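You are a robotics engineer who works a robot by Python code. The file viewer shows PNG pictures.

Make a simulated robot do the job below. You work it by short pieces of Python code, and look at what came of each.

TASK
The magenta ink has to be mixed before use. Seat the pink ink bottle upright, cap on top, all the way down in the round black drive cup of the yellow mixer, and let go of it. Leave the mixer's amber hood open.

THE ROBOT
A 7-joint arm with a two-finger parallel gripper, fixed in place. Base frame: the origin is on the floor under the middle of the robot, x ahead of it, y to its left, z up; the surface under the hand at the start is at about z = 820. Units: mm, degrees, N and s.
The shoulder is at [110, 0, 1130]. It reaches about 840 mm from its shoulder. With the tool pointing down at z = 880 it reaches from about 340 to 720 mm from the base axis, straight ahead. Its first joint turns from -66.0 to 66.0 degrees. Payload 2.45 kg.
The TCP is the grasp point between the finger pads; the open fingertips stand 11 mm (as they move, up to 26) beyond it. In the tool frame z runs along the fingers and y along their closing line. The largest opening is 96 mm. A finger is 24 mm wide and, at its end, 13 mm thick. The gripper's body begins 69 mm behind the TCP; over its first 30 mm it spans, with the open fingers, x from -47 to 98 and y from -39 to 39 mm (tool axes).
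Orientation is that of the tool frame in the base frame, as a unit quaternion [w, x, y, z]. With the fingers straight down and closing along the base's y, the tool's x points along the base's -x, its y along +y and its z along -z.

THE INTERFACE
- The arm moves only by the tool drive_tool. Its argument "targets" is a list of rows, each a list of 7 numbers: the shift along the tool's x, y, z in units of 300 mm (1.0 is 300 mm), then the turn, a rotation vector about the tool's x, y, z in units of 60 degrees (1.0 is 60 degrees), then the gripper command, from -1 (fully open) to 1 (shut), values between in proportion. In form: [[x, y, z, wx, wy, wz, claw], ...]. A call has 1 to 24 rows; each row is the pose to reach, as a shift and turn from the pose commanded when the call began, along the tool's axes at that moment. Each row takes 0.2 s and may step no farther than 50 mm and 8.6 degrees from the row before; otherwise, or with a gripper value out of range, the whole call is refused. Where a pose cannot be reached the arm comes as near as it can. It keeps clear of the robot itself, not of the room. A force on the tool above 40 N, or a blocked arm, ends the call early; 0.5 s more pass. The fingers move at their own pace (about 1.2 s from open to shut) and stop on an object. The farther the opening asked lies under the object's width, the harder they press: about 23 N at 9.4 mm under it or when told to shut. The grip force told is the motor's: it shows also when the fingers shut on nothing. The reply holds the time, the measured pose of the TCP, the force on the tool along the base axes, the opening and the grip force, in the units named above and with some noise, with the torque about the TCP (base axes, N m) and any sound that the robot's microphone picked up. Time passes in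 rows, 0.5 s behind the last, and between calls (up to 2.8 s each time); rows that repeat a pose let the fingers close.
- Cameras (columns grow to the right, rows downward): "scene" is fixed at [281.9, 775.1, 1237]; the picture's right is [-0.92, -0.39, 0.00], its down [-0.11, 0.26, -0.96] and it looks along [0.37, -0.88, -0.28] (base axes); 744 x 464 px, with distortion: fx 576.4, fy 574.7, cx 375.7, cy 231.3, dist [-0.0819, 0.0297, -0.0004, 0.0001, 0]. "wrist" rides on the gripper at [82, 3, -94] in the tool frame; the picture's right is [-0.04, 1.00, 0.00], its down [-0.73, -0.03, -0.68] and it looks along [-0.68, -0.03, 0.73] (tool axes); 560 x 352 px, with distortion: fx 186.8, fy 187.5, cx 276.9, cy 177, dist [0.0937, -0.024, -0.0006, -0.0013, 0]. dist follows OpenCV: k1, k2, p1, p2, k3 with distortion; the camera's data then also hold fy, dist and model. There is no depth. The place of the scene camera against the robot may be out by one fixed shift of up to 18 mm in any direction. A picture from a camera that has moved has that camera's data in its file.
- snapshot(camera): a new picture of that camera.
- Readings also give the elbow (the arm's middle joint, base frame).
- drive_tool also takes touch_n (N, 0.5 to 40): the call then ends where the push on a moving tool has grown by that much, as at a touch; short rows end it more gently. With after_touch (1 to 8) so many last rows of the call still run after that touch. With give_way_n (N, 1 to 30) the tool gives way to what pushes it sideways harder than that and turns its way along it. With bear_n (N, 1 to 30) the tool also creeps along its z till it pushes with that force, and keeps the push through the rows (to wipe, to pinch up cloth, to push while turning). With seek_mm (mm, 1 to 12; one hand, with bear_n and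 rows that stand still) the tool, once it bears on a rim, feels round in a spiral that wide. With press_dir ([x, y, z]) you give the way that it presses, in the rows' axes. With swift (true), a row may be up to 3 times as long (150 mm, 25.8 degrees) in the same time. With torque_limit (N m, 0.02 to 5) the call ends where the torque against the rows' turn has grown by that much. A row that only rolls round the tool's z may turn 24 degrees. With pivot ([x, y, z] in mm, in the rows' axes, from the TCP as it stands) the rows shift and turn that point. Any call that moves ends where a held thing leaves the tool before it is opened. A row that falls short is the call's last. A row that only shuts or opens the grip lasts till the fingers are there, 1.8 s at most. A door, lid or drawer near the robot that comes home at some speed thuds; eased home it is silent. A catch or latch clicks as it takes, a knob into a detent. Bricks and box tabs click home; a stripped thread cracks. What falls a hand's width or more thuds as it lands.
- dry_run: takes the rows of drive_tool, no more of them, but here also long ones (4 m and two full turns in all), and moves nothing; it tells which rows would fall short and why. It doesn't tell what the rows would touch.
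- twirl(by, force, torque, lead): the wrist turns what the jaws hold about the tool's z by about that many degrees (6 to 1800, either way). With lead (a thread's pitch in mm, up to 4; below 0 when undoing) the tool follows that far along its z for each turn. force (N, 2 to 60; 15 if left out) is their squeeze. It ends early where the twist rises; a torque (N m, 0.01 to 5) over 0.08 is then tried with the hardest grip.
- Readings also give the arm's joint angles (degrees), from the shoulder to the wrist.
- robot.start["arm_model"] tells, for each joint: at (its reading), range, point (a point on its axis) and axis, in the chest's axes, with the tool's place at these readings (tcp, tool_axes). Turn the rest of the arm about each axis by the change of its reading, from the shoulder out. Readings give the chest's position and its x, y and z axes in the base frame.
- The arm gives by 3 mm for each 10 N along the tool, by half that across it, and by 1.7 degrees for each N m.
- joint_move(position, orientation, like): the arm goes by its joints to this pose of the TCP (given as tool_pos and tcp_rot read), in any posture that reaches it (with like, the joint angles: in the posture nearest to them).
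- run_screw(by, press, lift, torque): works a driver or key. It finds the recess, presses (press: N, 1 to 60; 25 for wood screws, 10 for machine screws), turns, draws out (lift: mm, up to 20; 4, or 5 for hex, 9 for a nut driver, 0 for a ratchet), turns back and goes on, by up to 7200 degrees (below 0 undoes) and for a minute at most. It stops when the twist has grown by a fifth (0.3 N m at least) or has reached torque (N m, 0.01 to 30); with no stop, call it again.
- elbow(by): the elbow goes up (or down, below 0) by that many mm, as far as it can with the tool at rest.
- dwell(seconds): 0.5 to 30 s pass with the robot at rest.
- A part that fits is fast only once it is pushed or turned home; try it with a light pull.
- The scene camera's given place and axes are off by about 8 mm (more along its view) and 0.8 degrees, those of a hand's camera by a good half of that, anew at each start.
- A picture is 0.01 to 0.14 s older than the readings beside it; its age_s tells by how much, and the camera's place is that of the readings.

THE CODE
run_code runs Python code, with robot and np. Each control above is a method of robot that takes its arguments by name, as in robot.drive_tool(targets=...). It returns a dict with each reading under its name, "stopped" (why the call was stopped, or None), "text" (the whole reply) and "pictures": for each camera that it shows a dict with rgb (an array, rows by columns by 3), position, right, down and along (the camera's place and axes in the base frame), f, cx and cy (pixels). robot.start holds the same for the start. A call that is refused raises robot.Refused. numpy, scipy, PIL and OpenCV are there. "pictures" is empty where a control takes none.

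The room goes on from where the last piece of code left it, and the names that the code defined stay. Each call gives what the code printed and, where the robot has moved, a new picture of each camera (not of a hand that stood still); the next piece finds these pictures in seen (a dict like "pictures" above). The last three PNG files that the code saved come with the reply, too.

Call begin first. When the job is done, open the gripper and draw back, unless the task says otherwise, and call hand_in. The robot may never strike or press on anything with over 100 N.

Request:
begin()

```text
The code runs in /workdir/runs/start0.
t: 0.0
tool_pos: [350.3, 176.2, 1128.9]
tcp_rot: [0.0, 0.0, 1.0, 0.0]
force: [0.9, 0.6, -0.4]
ft_torque: [0.02, 0.0, 0.0]
finger_gap: 96.2
grasp_force: 0.1
joint angles: [-35.9, -1.5, 0.3, 117.9, 0.0, 63.6, 36.3]
elbow: [125.4, 8.4, 1453.7]
chest position: [110.5, -0.4, 1129.8]
chest axes: [[1.0, -0.0002, 0.0], [0.0002, 1.0, 0.0], [0.0, 0.0, 1.0]]
at 0 s; pictures: scene, wrist
```

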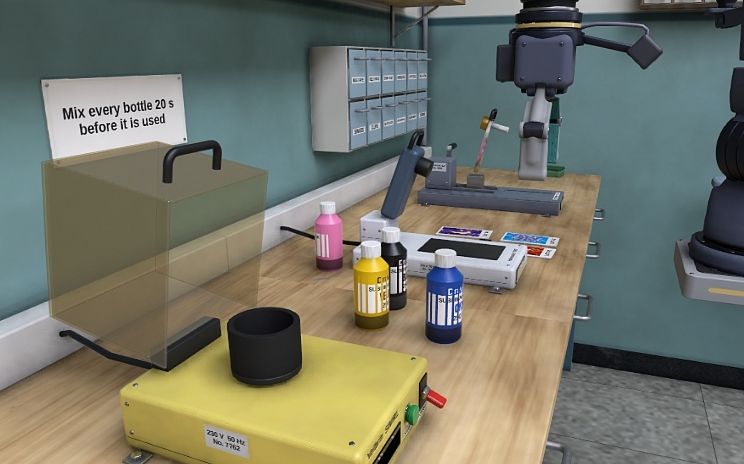

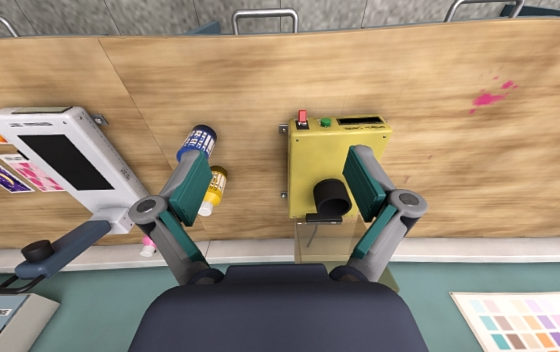

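```python
import cv2, json
from PIL import Image
s=robot.start
for k,v in s.items():
    if k!='pictures': print(k, v)
for n,p in s['pictures'].items():
    print(n,{k:v for k,v in p.items() if k!='rgb'})
    im=Image.fromarray(p['rgb']); im=im.resize((im.width*2,im.height*2),Image.LANCZOS); im.save(f'{n}_0.png')
```

```text
stopped None
text t: 0.0
tool_pos: [350.3, 176.2, 1128.9]
tcp_rot: [0.0, 0.0, 1.0, 0.0]
force: [0.9, 0.6, -0.4]
ft_torque: [0.02, 0.0, 0.0]
finger_gap: 96.2
grasp_force: 0.1
joint angles: [-35.9, -1.5, 0.3, 117.9, 0.0, 63.6, 36.3]
elbow: [125.4, 8.4, 1453.7]
chest position: [110.5, -0.4, 1129.8]
chest axes: [[1.0, -0.0002, 0.0], [0.0002, 1.0, 0.0], [0.0, 0.0, 1.0]]
t 0.0
tool_pos [350.3, 176.2, 1128.9]
tcp_rot [0.0, 0.0, 1.0, 0.0]
force [0.9, 0.6, -0.4]
ft_torque [0.02, 0.0, 0.0]
finger_gap 96.2
grasp_force 0.1
joint angles [-35.9, -1.5, 0.3, 117.9, 0.0, 63.6, 36.3]
elbow [125.4, 8.4, 1453.7]
chest position [110.5, -0.4, 1129.8]
chest axes [[1.0, -0.0002, 0.0], [0.0002, 1.0, 0.0], [0.0, 0.0, 1.0]]
arm_model {'at': [-35.95, -1.54, 0.29, 117.91, 0.01, 63.63, 36.26], 'range': [[-64.0, 64.0], [-84.0, 118.0], [-147.0, 147.0], [2.0, 147.0], [-164.0, 164.0], [-115.0, 115.0], [-172.0, 172.0]], 'point': [[0.0, 0.0, -116.0], [0.0, 0.0, 0.0], [-2.1, -1.5, 96.7], [15.4, 11.3, 323.0], [94.1, 69.1, 305.6], [240.4, 176.2, 215.7], [240.4, 176.2, 150.7]], 'axis': [[0.0, 0.0, -1.0], [-0.587, 0.8096, 0.0], [-0.0218, -0.0158, 0.9996], [-0.5912, 0.8065, -0.0001], [0.7226, 0.5296, -0.4442], [-0.5911, 0.8066, 0.0], [0.0, -0.0001, -1.0]], 'slides': [False, False, False, False, False, False, False], 'tcp': [240.4, 176.2, -0.9], 'tool_axes': [[-1.0, 0.0003, 0.0], [0.0003, 1.0, -0.0001], [0.0, -0.0001, -1.0]]}
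scene {'position': array([ 281.9,  775.1, 1237. ]), 'right': array([-0.9213, -0.3888,  0.    ]), 'down': array([-0.1084,  0.2569, -0.9603]), 'along': array([ 0.3734, -0.8848, -0.2788]), 'f': 576.4, 'cx': 375.7, 'cy': 231.3, 'fy': 574.7, 'dist': array([-0.0819,  0.0297, -0.0004,  0.0001,  0.    ]), 'model': 'radial', 'age_s': 0.071}
wrist {'position': array([ 269. ,  179.9, 1222.6]), 'right': array([ 0.039 ,  0.9993, -0.002 ]), 'down': array([ 0.7336, -0.0273,  0.6792]), 'along': array([ 0.6785, -0.028 , -0.7341]), 'f': 186.8, 'cx': 276.9, 'cy': 177.0, 'fy': 187.5, 'dist': array([ 0.0937, -0.024 , -0.0006, -0.0013,  0.    ]), 'model': 'radial', 'age_s': 0.027}
at 0 s; pictures: scene_0.png, wrist_0.png
```

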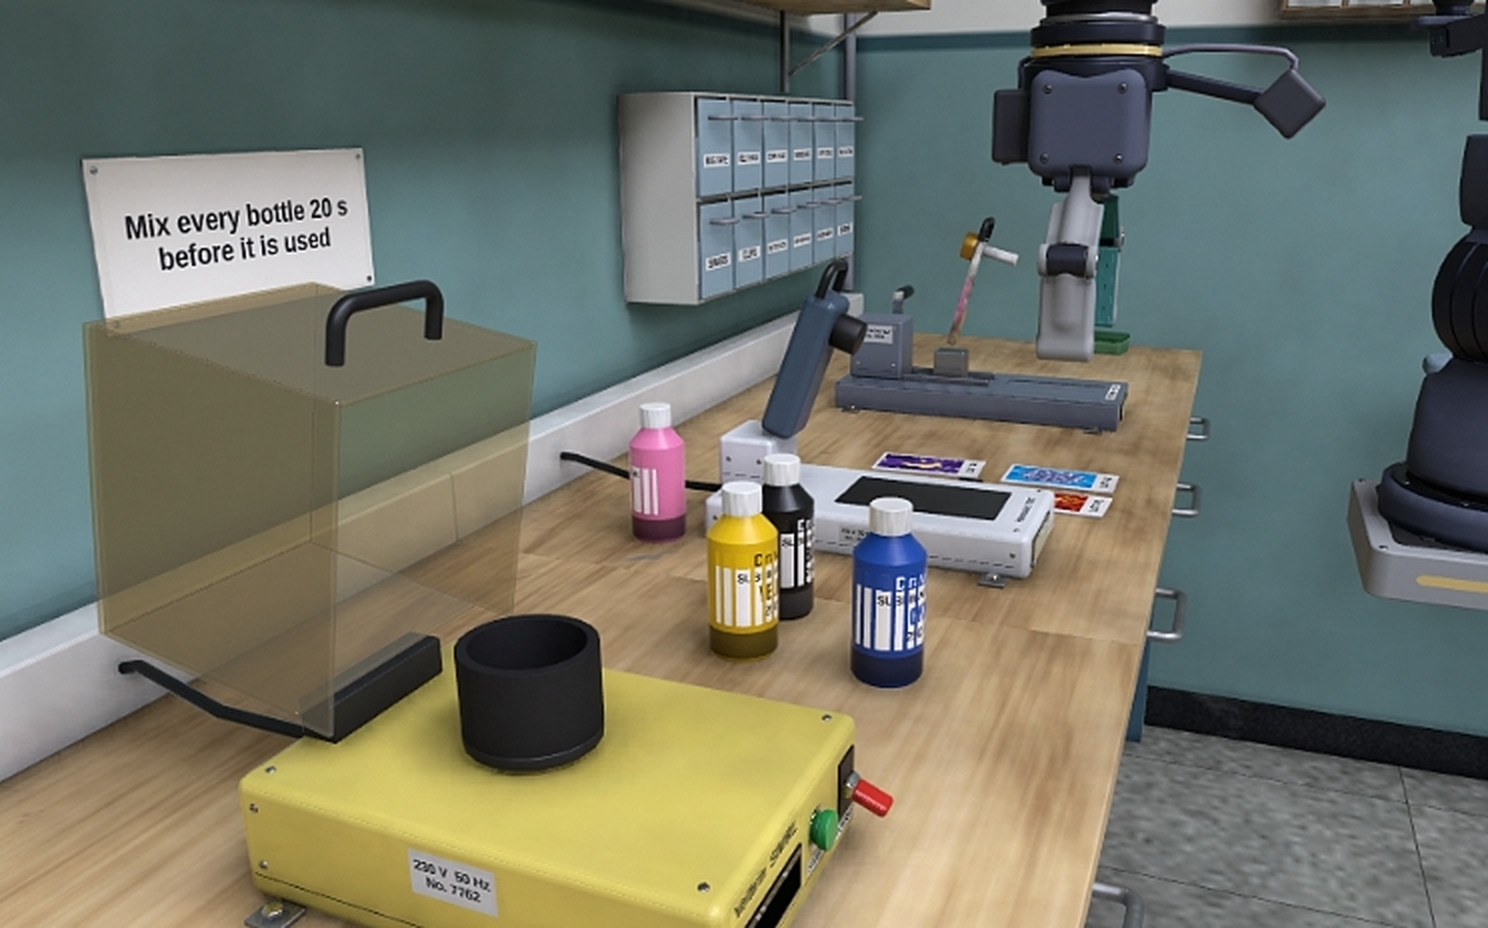

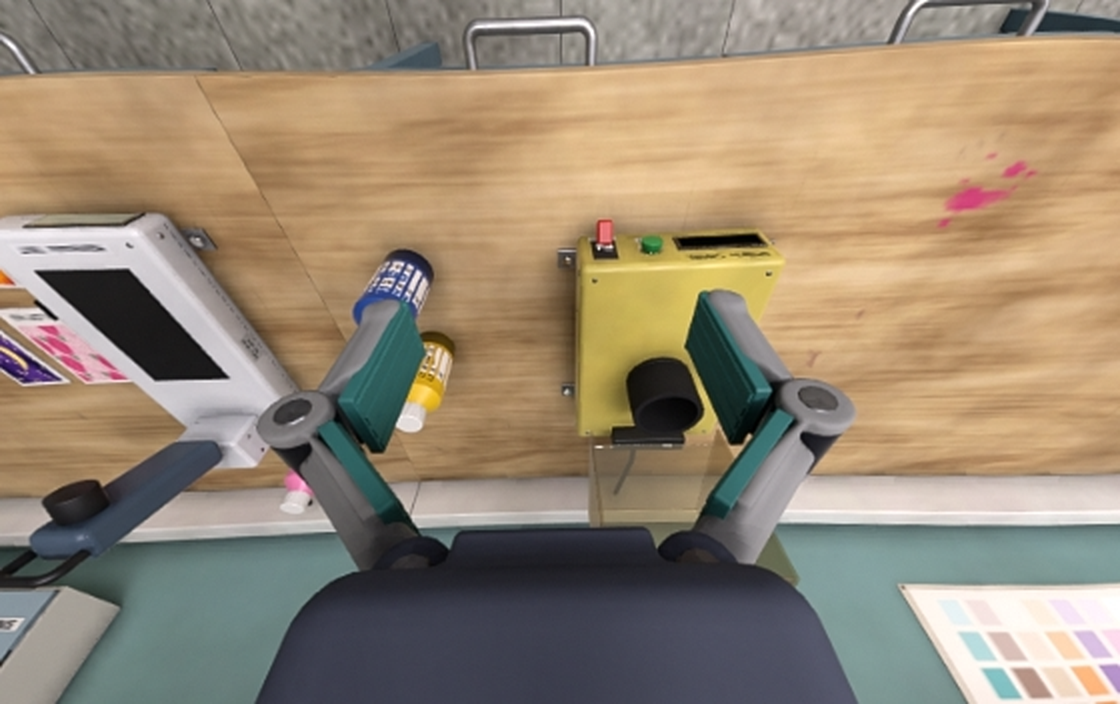

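```python
from scipy.spatial.transform import Rotation as Rot
def K(p): return np.array([[p['f'],0,p['cx']],[0,p['fy'],p['cy']],[0,0,1.]])
def CR(p): return np.array([p['right'],p['down'],p['along']],float).T
def ray(p,u,v):
    n=cv2.undistortPointsIter(np.array([[[u,v]]],float),K(p),np.array(p['dist'],float),None,None,(cv2.TERM_CRITERIA_COUNT|cv2.TERM_CRITERIA_EPS,100,1e-9))[0,0]
    d=CR(p)@np.array([n[0],n[1],1.]); return np.array(p['position'],float),d/np.linalg.norm(d)
def proj(p,X):
    X=np.atleast_2d(np.array(X,float)); c=(X-np.array(p['position']))@CR(p)
    return cv2.projectPoints(c,np.zeros(3),np.zeros(3),K(p),np.array(p['dist'],float))[0][:,0]
def onz(p,u,v,z):
    o,d=ray(p,u,v); return o+d*(z-o[2])/d[2]
def tri(*obs):
    A=np.zeros((3,3));b=np.zeros(3);rs=[]
    for p,u,v in obs:
        o,d=ray(p,u,v);M=np.eye(3)-np.outer(d,d);A+=M;b+=M@o;rs.append((o,M))
    X=np.linalg.solve(A,b); return X.round(1),[round(float(np.linalg.norm(M@(X-o))),1) for o,M in rs]
def crop(p,x0,y0,x1,y1,k,name):
    im=Image.fromarray(p['rgb'] if isinstance(p,dict) else p).crop((x0,y0,x1,y1)); im.resize((im.width*k,im.height*k),Image.BICUBIC).save(name)
S0=s['pictures']['scene'];W0=s['pictures']['wrist']
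print('pink cap',tri((S0,327.5,203.5),(W0,146.5,253)))
print('yellow cap',tri((S0,370.5,243),(W0,205,211)))
print('cup top',tri((S0,263.5,321),(W0,334,207)))
print('red',tri((S0,443,402),(W0,302,111)))
print('green',tri((S0,414,414),(W0,326,121)))
for n,(u,v) in dict(pink=(329,266),yel=(371.5,322),blk=(393,303),blue=(443.5,336)).items(): print(n,onz(S0,u,v,820))
crop(S0,290,170,480,360,5,'a.png')
crop(S0,200,280,330,400,7,'b.png')
```

```text
pink cap (array([ 802. , -217.9,  963.5]), [7.5, 7.5])
yellow cap (array([610.8,   5.4, 968.9]), [7.5, 7.5])
cup top (array([613.9, 294.1, 962.9]), [6.6, 6.6])
red (array([429.4, 221.7, 868.3]), [3.5, 3.5])
green (array([447.9, 268.8, 876.7]), [3.6, 3.6])
pink [ 828.54414868 -262.01254331  820.        ]
yel [633.34277068 -39.47477294 820.        ]
blk [ 629.23625593 -128.76478514  820.        ]
blue [506.50165209 -35.77795702 820.        ]
at 0 s; pictures: a.png, b.png
```

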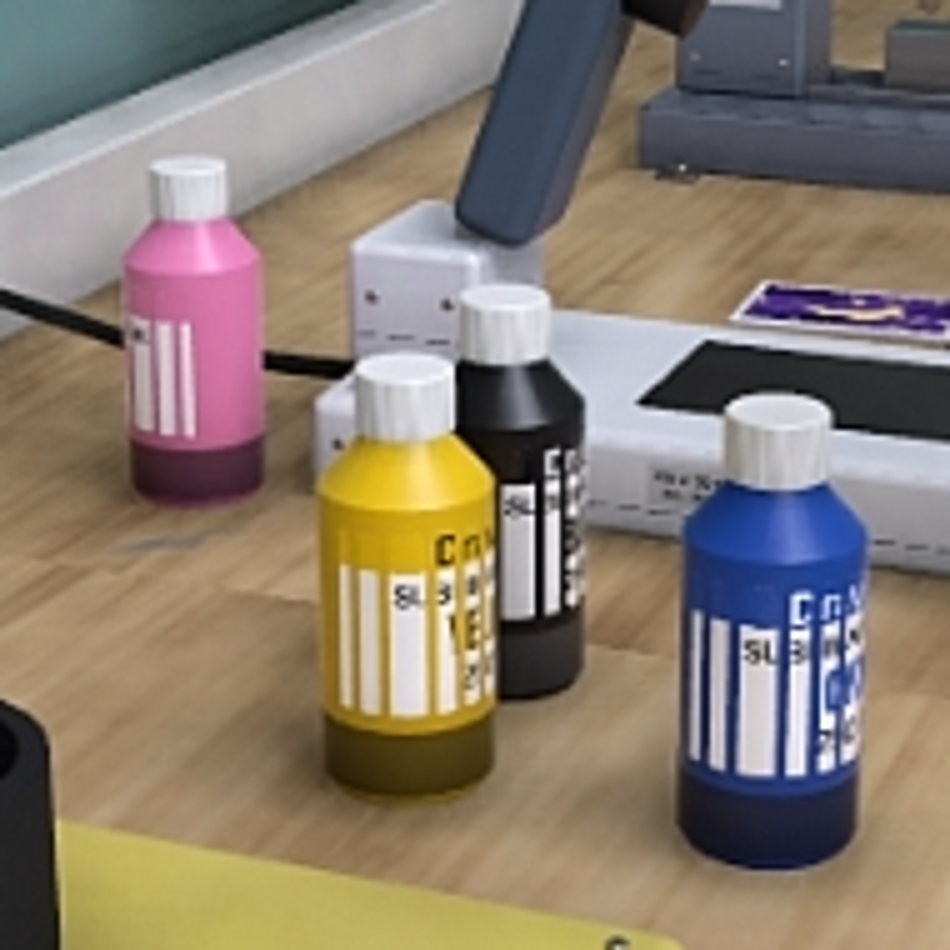

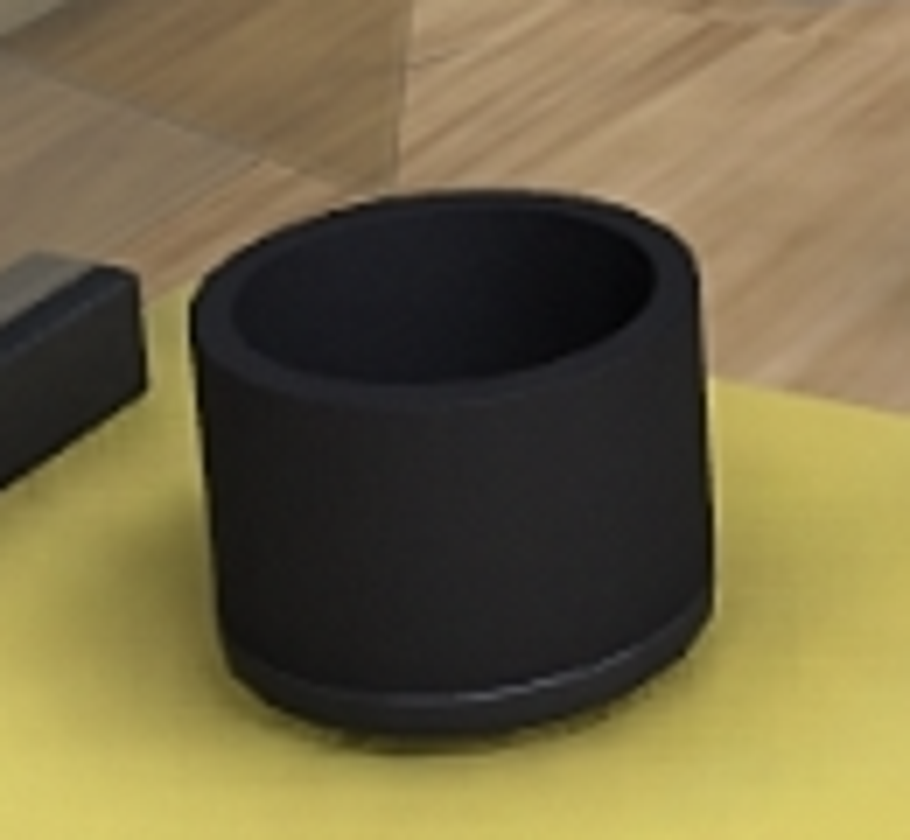

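```python
print('press knob',tri((S0,428,168),(W0,36,246)))
print('press handle',tri((S0,419,131),(W0,5,291)))
print('press hinge',tri((S0,392,216),(W0,105,226)))
def q2R(q): return Rot.from_quat([q[1],q[2],q[3],q[0]]).as_matrix()
def R2q(R): q=Rot.from_matrix(R).as_quat(); return [q[3],q[0],q[1],q[2]]
st={'p':np.array(s['tool_pos']),'R':q2R(s['tcp_rot']),'g':-1.0}
def rows_to(p,R,g=None,step=30,ang=6,p0=None,R0=None,hold=0):
    p0=st['p'] if p0 is None else p0; R0=st['R'] if R0 is None else R0
    g=st['g'] if g is None else g
    d=R0.T@(np.array(p,float)-p0); w=Rot.from_matrix(R0.T@R).as_rotvec(degrees=True)
    n=max(1,int(np.ceil(max(np.linalg.norm(d)/step,np.linalg.norm(w)/ang))))
    rows=[list(d*i/n/300)+list(w*i/n/60)+[g] for i in range(1,n+1)]
    return rows+[rows[-1]]*hold
def brief(r): print({k:r.get(k) for k in ['t','tool_pos','tcp_rot','force','ft_torque','finger_gap','grasp_force','joint angles','elbow','stopped']})
def goto(p,R=None,g=None,step=30,ang=6,hold=0,quiet=False,**kw):
    R=st['R'] if R is None else R; p=np.array(p,float)
    if g is not None: st['g']=g
    n=len(rows_to(p,R,step=step,ang=ang)); parts=int(np.ceil(n/(23-hold)))
    p0,R0=st['p'].copy(),st['R'].copy(); w=Rot.from_matrix(R0.T@R).as_rotvec()
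    for i in range(1,parts+1):
        pi=p0+(p-p0)*i/parts; Ri=R0@Rot.from_rotvec(w*i/parts).as_matrix()
        r=robot.drive_tool(targets=[[float(x) for x in row] for row in rows_to(pi,Ri,step=step,ang=ang,hold=hold if i==parts else 0)],**kw)
        if r['stopped']:
            st['p']=np.array(r['tool_pos']);st['R']=q2R(r['tcp_rot']);print(r['text']);return r
        st['p'],st['R']=pi,Ri
    if not quiet: brief(r)
    if 'short' in r['text'] or 'sound' in r['text'] or 'heard' in r['text']: print(r['text'])
    return r
Rd=q2R([0,0,1,0])
def Rt(yaw,tilt,roll=0):
    return Rot.from_euler('z',yaw,degrees=True).as_matrix()@Rot.from_euler('y',-tilt,degrees=True).as_matrix()@Rd@Rot.from_euler('z',roll,degrees=True).as_matrix()
print(Rt(0,30))
r=goto([430,20,1150],Rt(0,10))
print(r['text'])
V={'0':W0,'1':r['pictures']['wrist']}
crop(V['1'],0,0,560,352,3,'a.png')
```

```text
press knob (array([ 618.7, -297.7, 1033.7]), [8.9, 8.9])
press handle (array([ 646.8, -316.5, 1102.8]), [8.6, 8.6])
press hinge (array([ 687.4, -274.2,  940. ]), [3.1, 3.1])
[[-0.8660254  0.         0.5      ]
 [ 0.         1.         0.       ]
 [-0.5        0.        -0.8660254]]
{'t': 1.8, 'tool_pos': [430.7, 20.5, 1151.5], 'tcp_rot': [0.087, 0.001, 0.996, 0.0], 'force': [0.8, -0.4, 0.8], 'ft_torque': [-0.02, 0.03, -0.01], 'finger_gap': 96.2, 'grasp_force': 0.0, 'joint angles': [-21.5, -5.3, -16.3, 117.8, -2.9, 57.4, 6.6], 'elbow': [110.0, -7.8, 1451.3], 'stopped': None}
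t: 1.8
tool_pos: [430.7, 20.5, 1151.5]
tcp_rot: [0.087, 0.001, 0.996, 0.0]
force: [0.8, -0.4, 0.8]
ft_torque: [-0.02, 0.03, -0.01]
finger_gap: 96.2
grasp_force: 0.0
joint angles: [-21.5, -5.3, -16.3, 117.8, -2.9, 57.4, 6.6]
elbow: [110.0, -7.8, 1451.3]
joints allow a turn about the tool's z of: [160.0, -180.0]
chest position: [110.5, -0.4, 1129.8]
chest axes: [[1.0, 0.0, 0.0], [0.0, 1.0, 0.0], [0.0, 0.0, 1.0]]
Traceback (most recent call last):
  File "code3", line 36, in <module>
    V={'0':W0,'1':r['pictures']['wrist']}
                  ~~~~~~~~~~~~~^^^^^^^^^
KeyError: 'wrist'
at 2 s; pictures: scene, wrist
```

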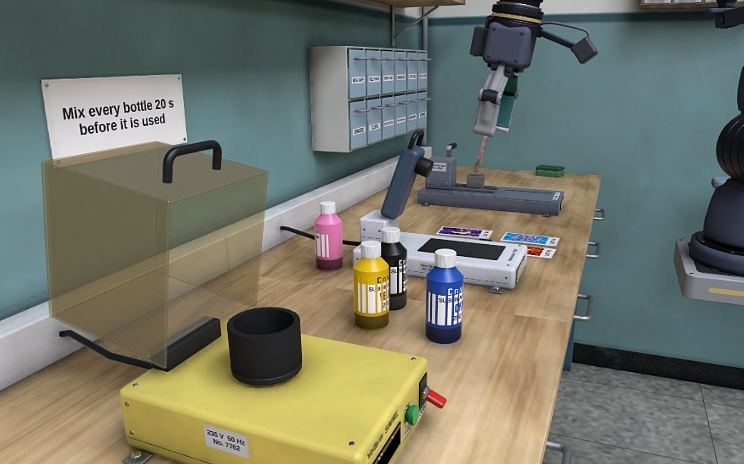

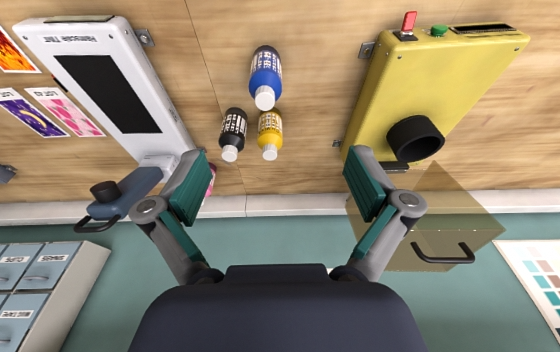

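```python
V={'0':W0,'1':seen['wrist']}
def snap(c='wrist'):
    r=robot.snapshot(camera=c); return r['pictures'][c]
r=goto([560,-130,1170],Rt(-15,15))
V['2']=snap()
crop(V['2'],0,0,560,352,3,'a.png')
crop(V['1'],0,0,560,352,3,'b.png')
print({k:v for k,v in V['2'].items() if k!='rgb'})
```

```text
{'t': 3.7, 'tool_pos': [561.5, -128.4, 1170.5], 'tcp_rot': [0.13, 0.131, 0.983, -0.017], 'force': [-0.3, -0.8, 0.4], 'ft_torque': [-0.01, -0.04, 0.01], 'finger_gap': 96.2, 'grasp_force': 0.0, 'joint angles': [-4.5, 18.1, -26.5, 88.6, 10.5, 60.4, -8.6], 'elbow': [234.4, -3.0, 1428.3], 'stopped': None}
{'position': array([ 463.4,  -97.6, 1238.2]), 'right': array([0.2992, 0.9541, 0.0081]), 'down': array([ 0.5078, -0.1664,  0.8453]), 'along': array([ 0.8079, -0.2488, -0.5343]), 'f': 186.8, 'cx': 276.9, 'cy': 177.0, 'fy': 187.5, 'dist': array([ 0.0937, -0.024 , -0.0006, -0.0013,  0.    ]), 'model': 'radial', 'age_s': 0.018}
at 4 s; pictures: scene, wrist, a.png, b.png
```

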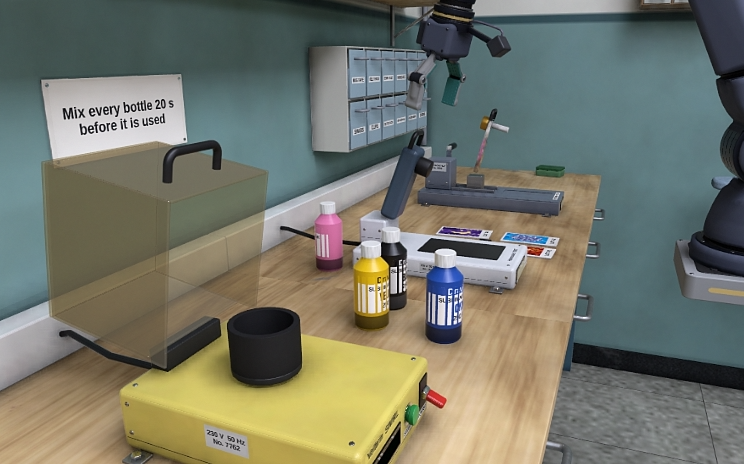

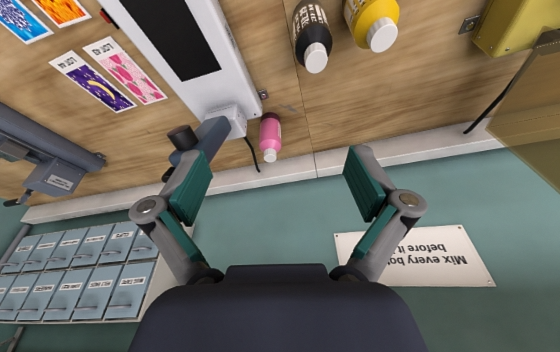

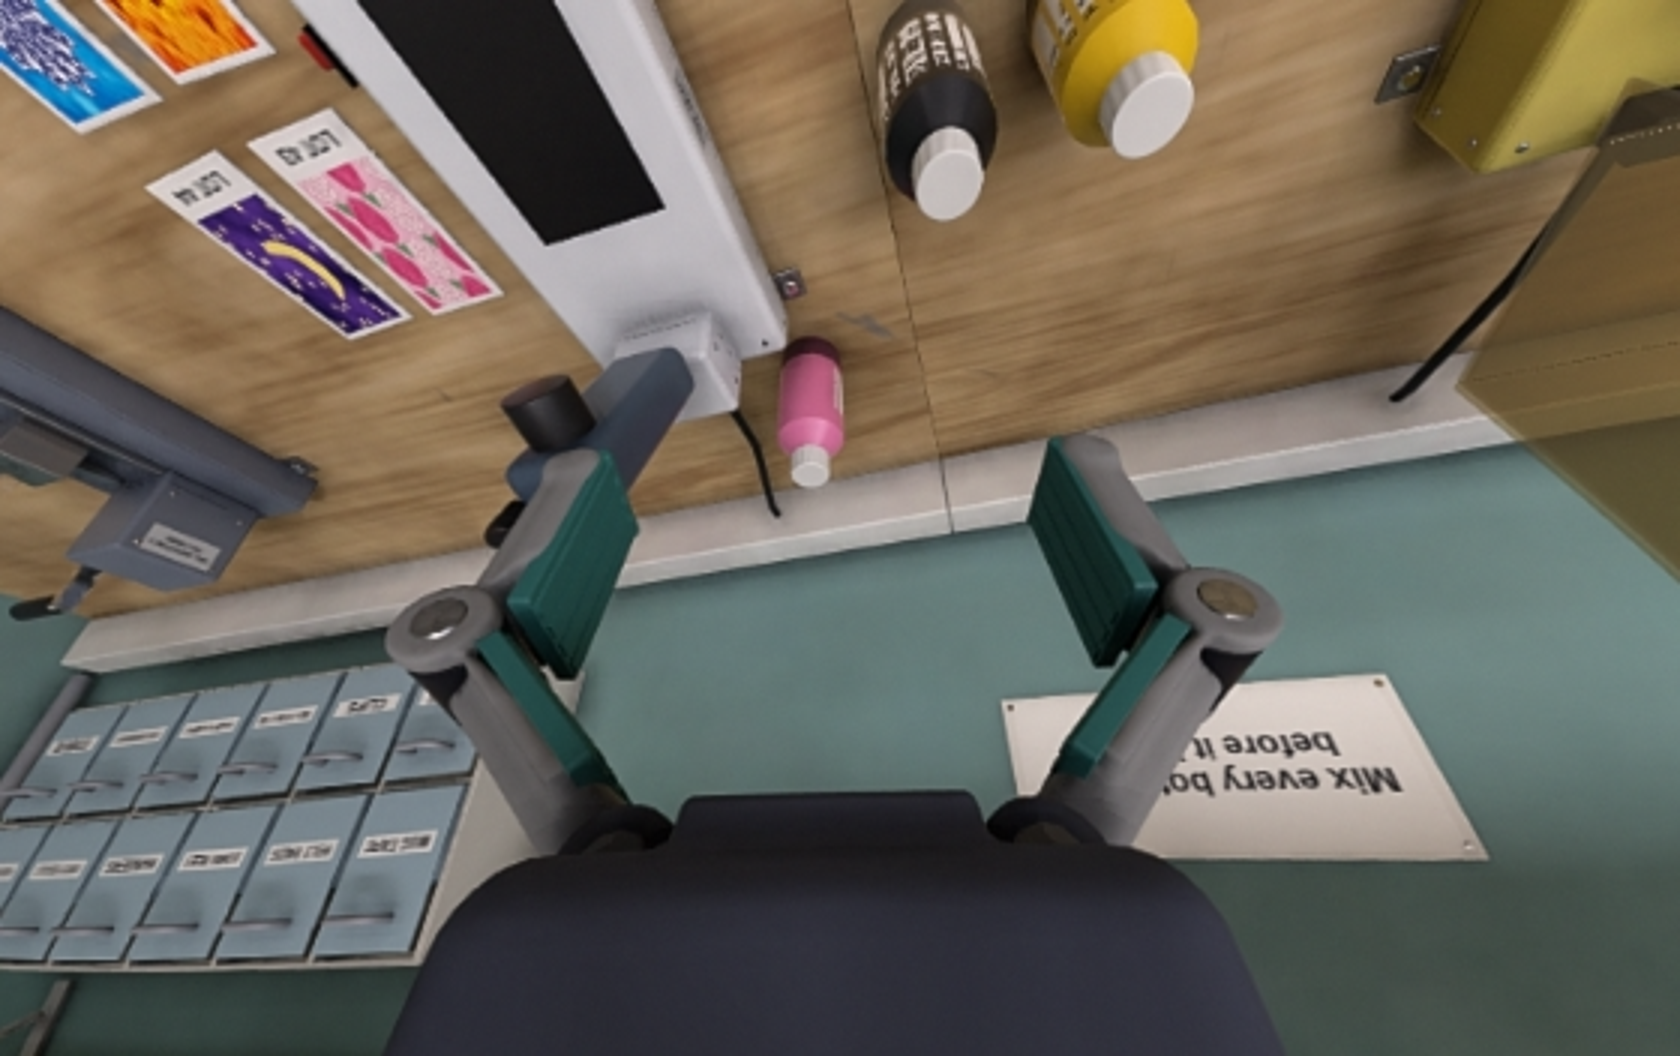

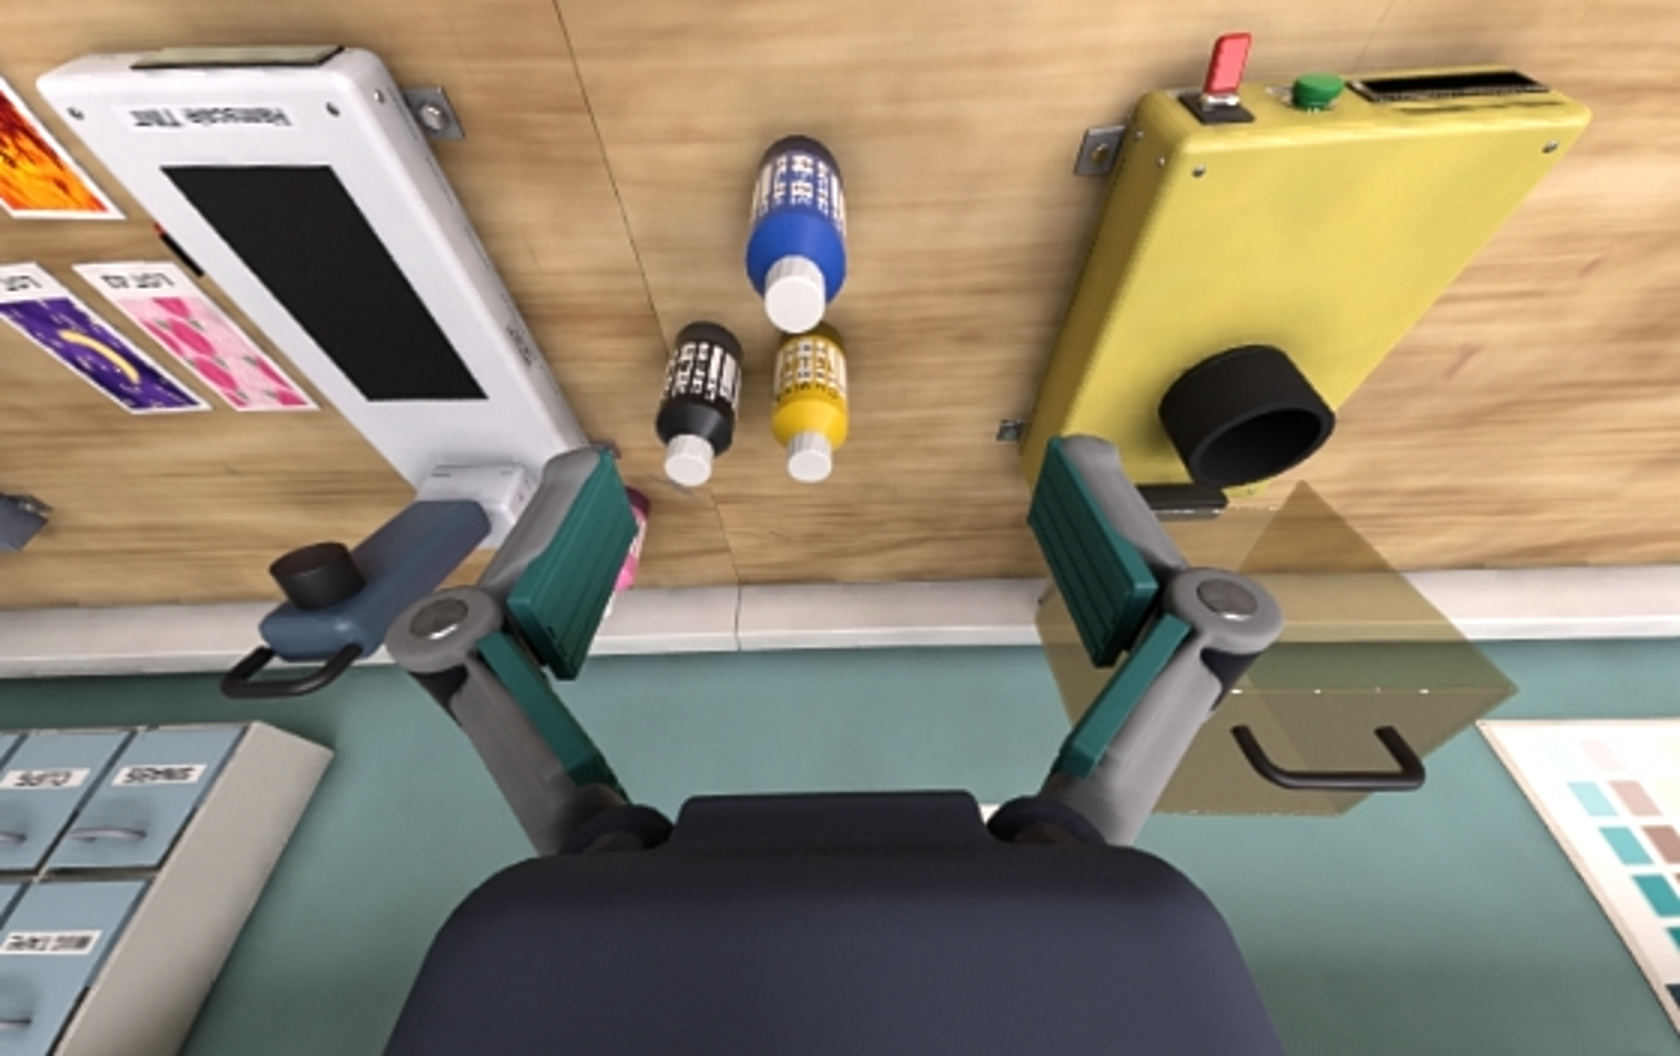

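```python
print('pink cap',tri((V['2'],270,156),(W0,146.5,253),(S0,327.5,203.5)))
print('yellow cap',tri((V['2'],1149/3-.5,113/3-.5),(V['1'],809/3-.5,464/3-.5),(W0,205,211)))
print('black cap',tri((V['2'],947/3-.5,184/3-.5),(V['1'],688/3-.5,467/3-.5)))
print('press knob',tri((V['2'],535/3,395/3),(V['1'],309/3,558/3),(W0,36,246)))
print('hood corner',tri((V['1'],1517/3,688/3),(S0,170,201)))
print('hood handle',tri((V['1'],1385/3,731/3),(S0,167,181)),tri((V['1'],1241/3,731/3),(S0,216,168)))
r=goto([680,-90,1100],Rt(-25,15))
V['3']=snap()
crop(V['3'],0,0,560,352,3,'a.png')
```

```text
pink cap (array([ 796.8, -214.8,  962.8]), [6.2, 4.5, 10.6])
yellow cap (array([618.4,  -1.2, 952.6]), [0.2, 0.6, 0.7])
black cap (array([619.5, -86.4, 950.1]), [0.0, 0.0])
press knob (array([ 618.4, -301.5, 1022.9]), [1.2, 1.9, 1.6])
hood corner (array([ 655.4,  374.2, 1109.9]), [7.2, 7.2])
hood handle (array([ 696. ,  333. , 1118.7]), [6.7, 6.7]) (array([ 695.3,  254.8, 1119.3]), [6.6, 6.6])
{'t': 5.2, 'tool_pos': [681.3, -89.4, 1098.9], 'tcp_rot': [0.125, 0.217, 0.968, -0.029], 'force': [0.4, -0.3, -0.1], 'ft_torque': [0.0, 0.03, 0.02], 'finger_gap': 96.2, 'grasp_force': 0.1, 'joint angles': [-6.0, 42.4, -25.0, 64.2, 14.5, 62.2, 9.1], 'elbow': [349.3, 14.4, 1353.5], 'stopped': None}
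at 5 s; pictures: scene, wrist, a.png
```

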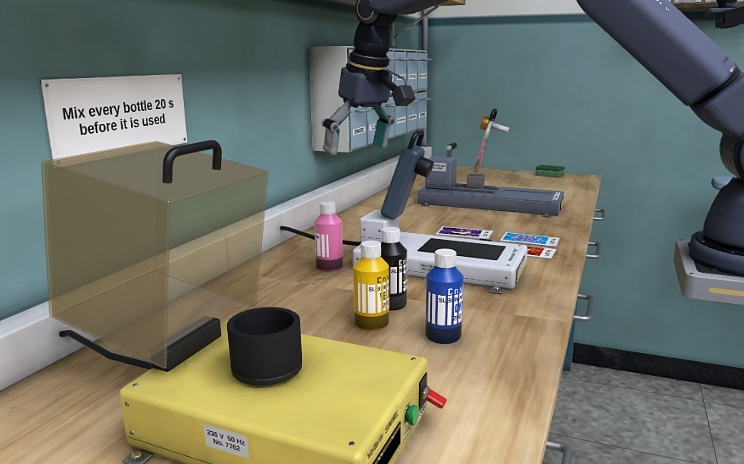

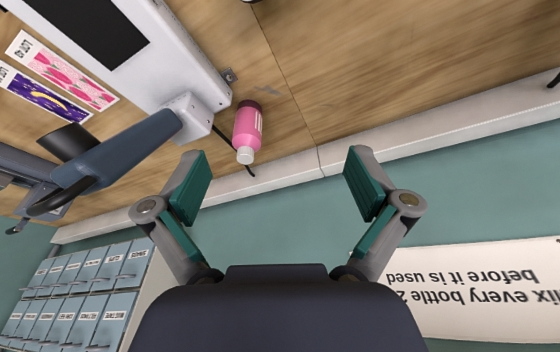

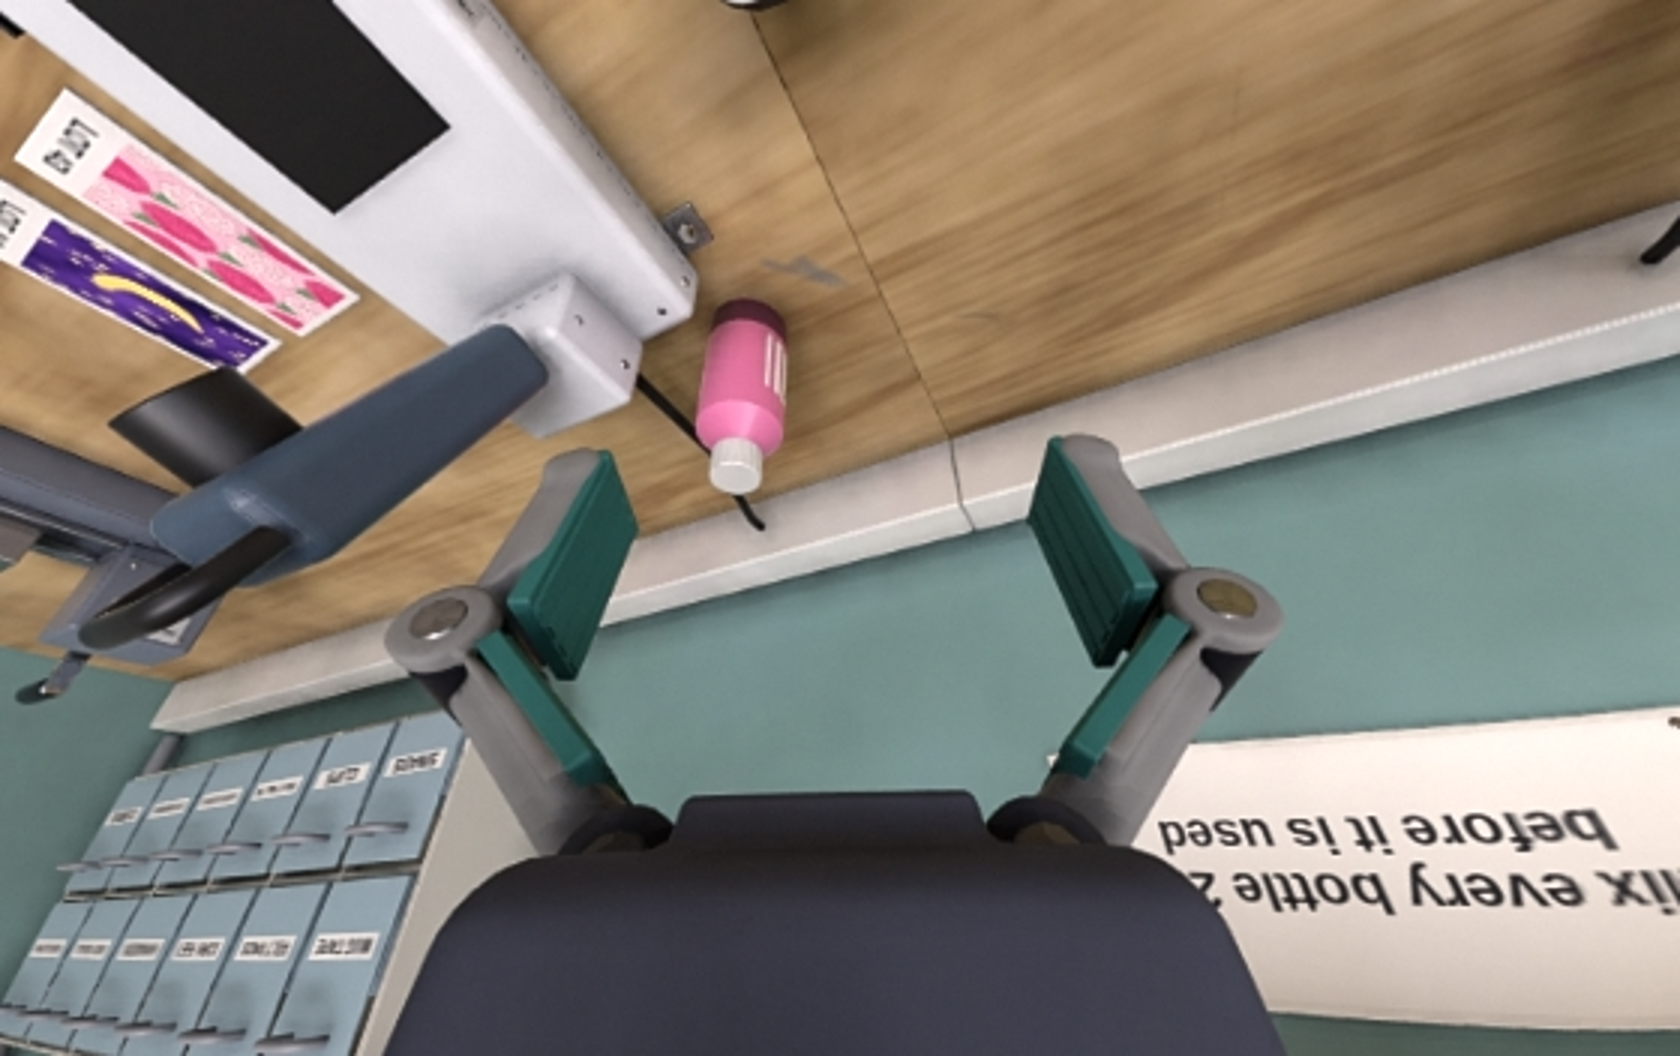

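```python
def p3(u,v): return (u/3-1/3,v/3-1/3)
print('pink cap',tri((V['2'],*p3(810,472)),(W0,146.5,253),(V['3'],*p3(735,477))))
r=goto([540,60,1130],Rt(15,10))
V['4']=snap()
r=goto([520,290,1100],Rt(0,5))
V['5']=snap()
crop(V['4'],0,0,560,352,3,'a.png')
crop(V['5'],0,0,560,352,3,'b.png')
```

```text
pink cap (array([ 803.2, -219.7,  954.1]), [1.4, 1.4, 2.1])
{'t': 7.0, 'tool_pos': [539.6, 60.1, 1133.4], 'tcp_rot': [0.089, -0.13, 0.987, 0.009], 'force': [0.3, -0.4, -0.4], 'ft_torque': [-0.02, -0.02, 0.0], 'finger_gap': 96.2, 'grasp_force': 0.1, 'joint angles': [-21.6, 15.4, -17.1, 97.6, 7.0, 57.7, -12.8], 'elbow': [214.6, 34.9, 1434.8], 'stopped': None}
{'t': 9.0, 'tool_pos': [518.7, 292.2, 1101.6], 'tcp_rot': [0.044, 0.0, 0.999, -0.001], 'force': [0.5, 0.2, -0.3], 'ft_torque': [0.0, 0.0, -0.01], 'finger_gap': 96.2, 'grasp_force': 0.0, 'joint angles': [-44.6, 32.9, -12.5, 76.5, 4.1, 67.0, 32.9], 'elbow': [253.4, 134.8, 1388.8], 'stopped': None}
at 9 s; pictures: scene, wrist, a.png, b.png
```

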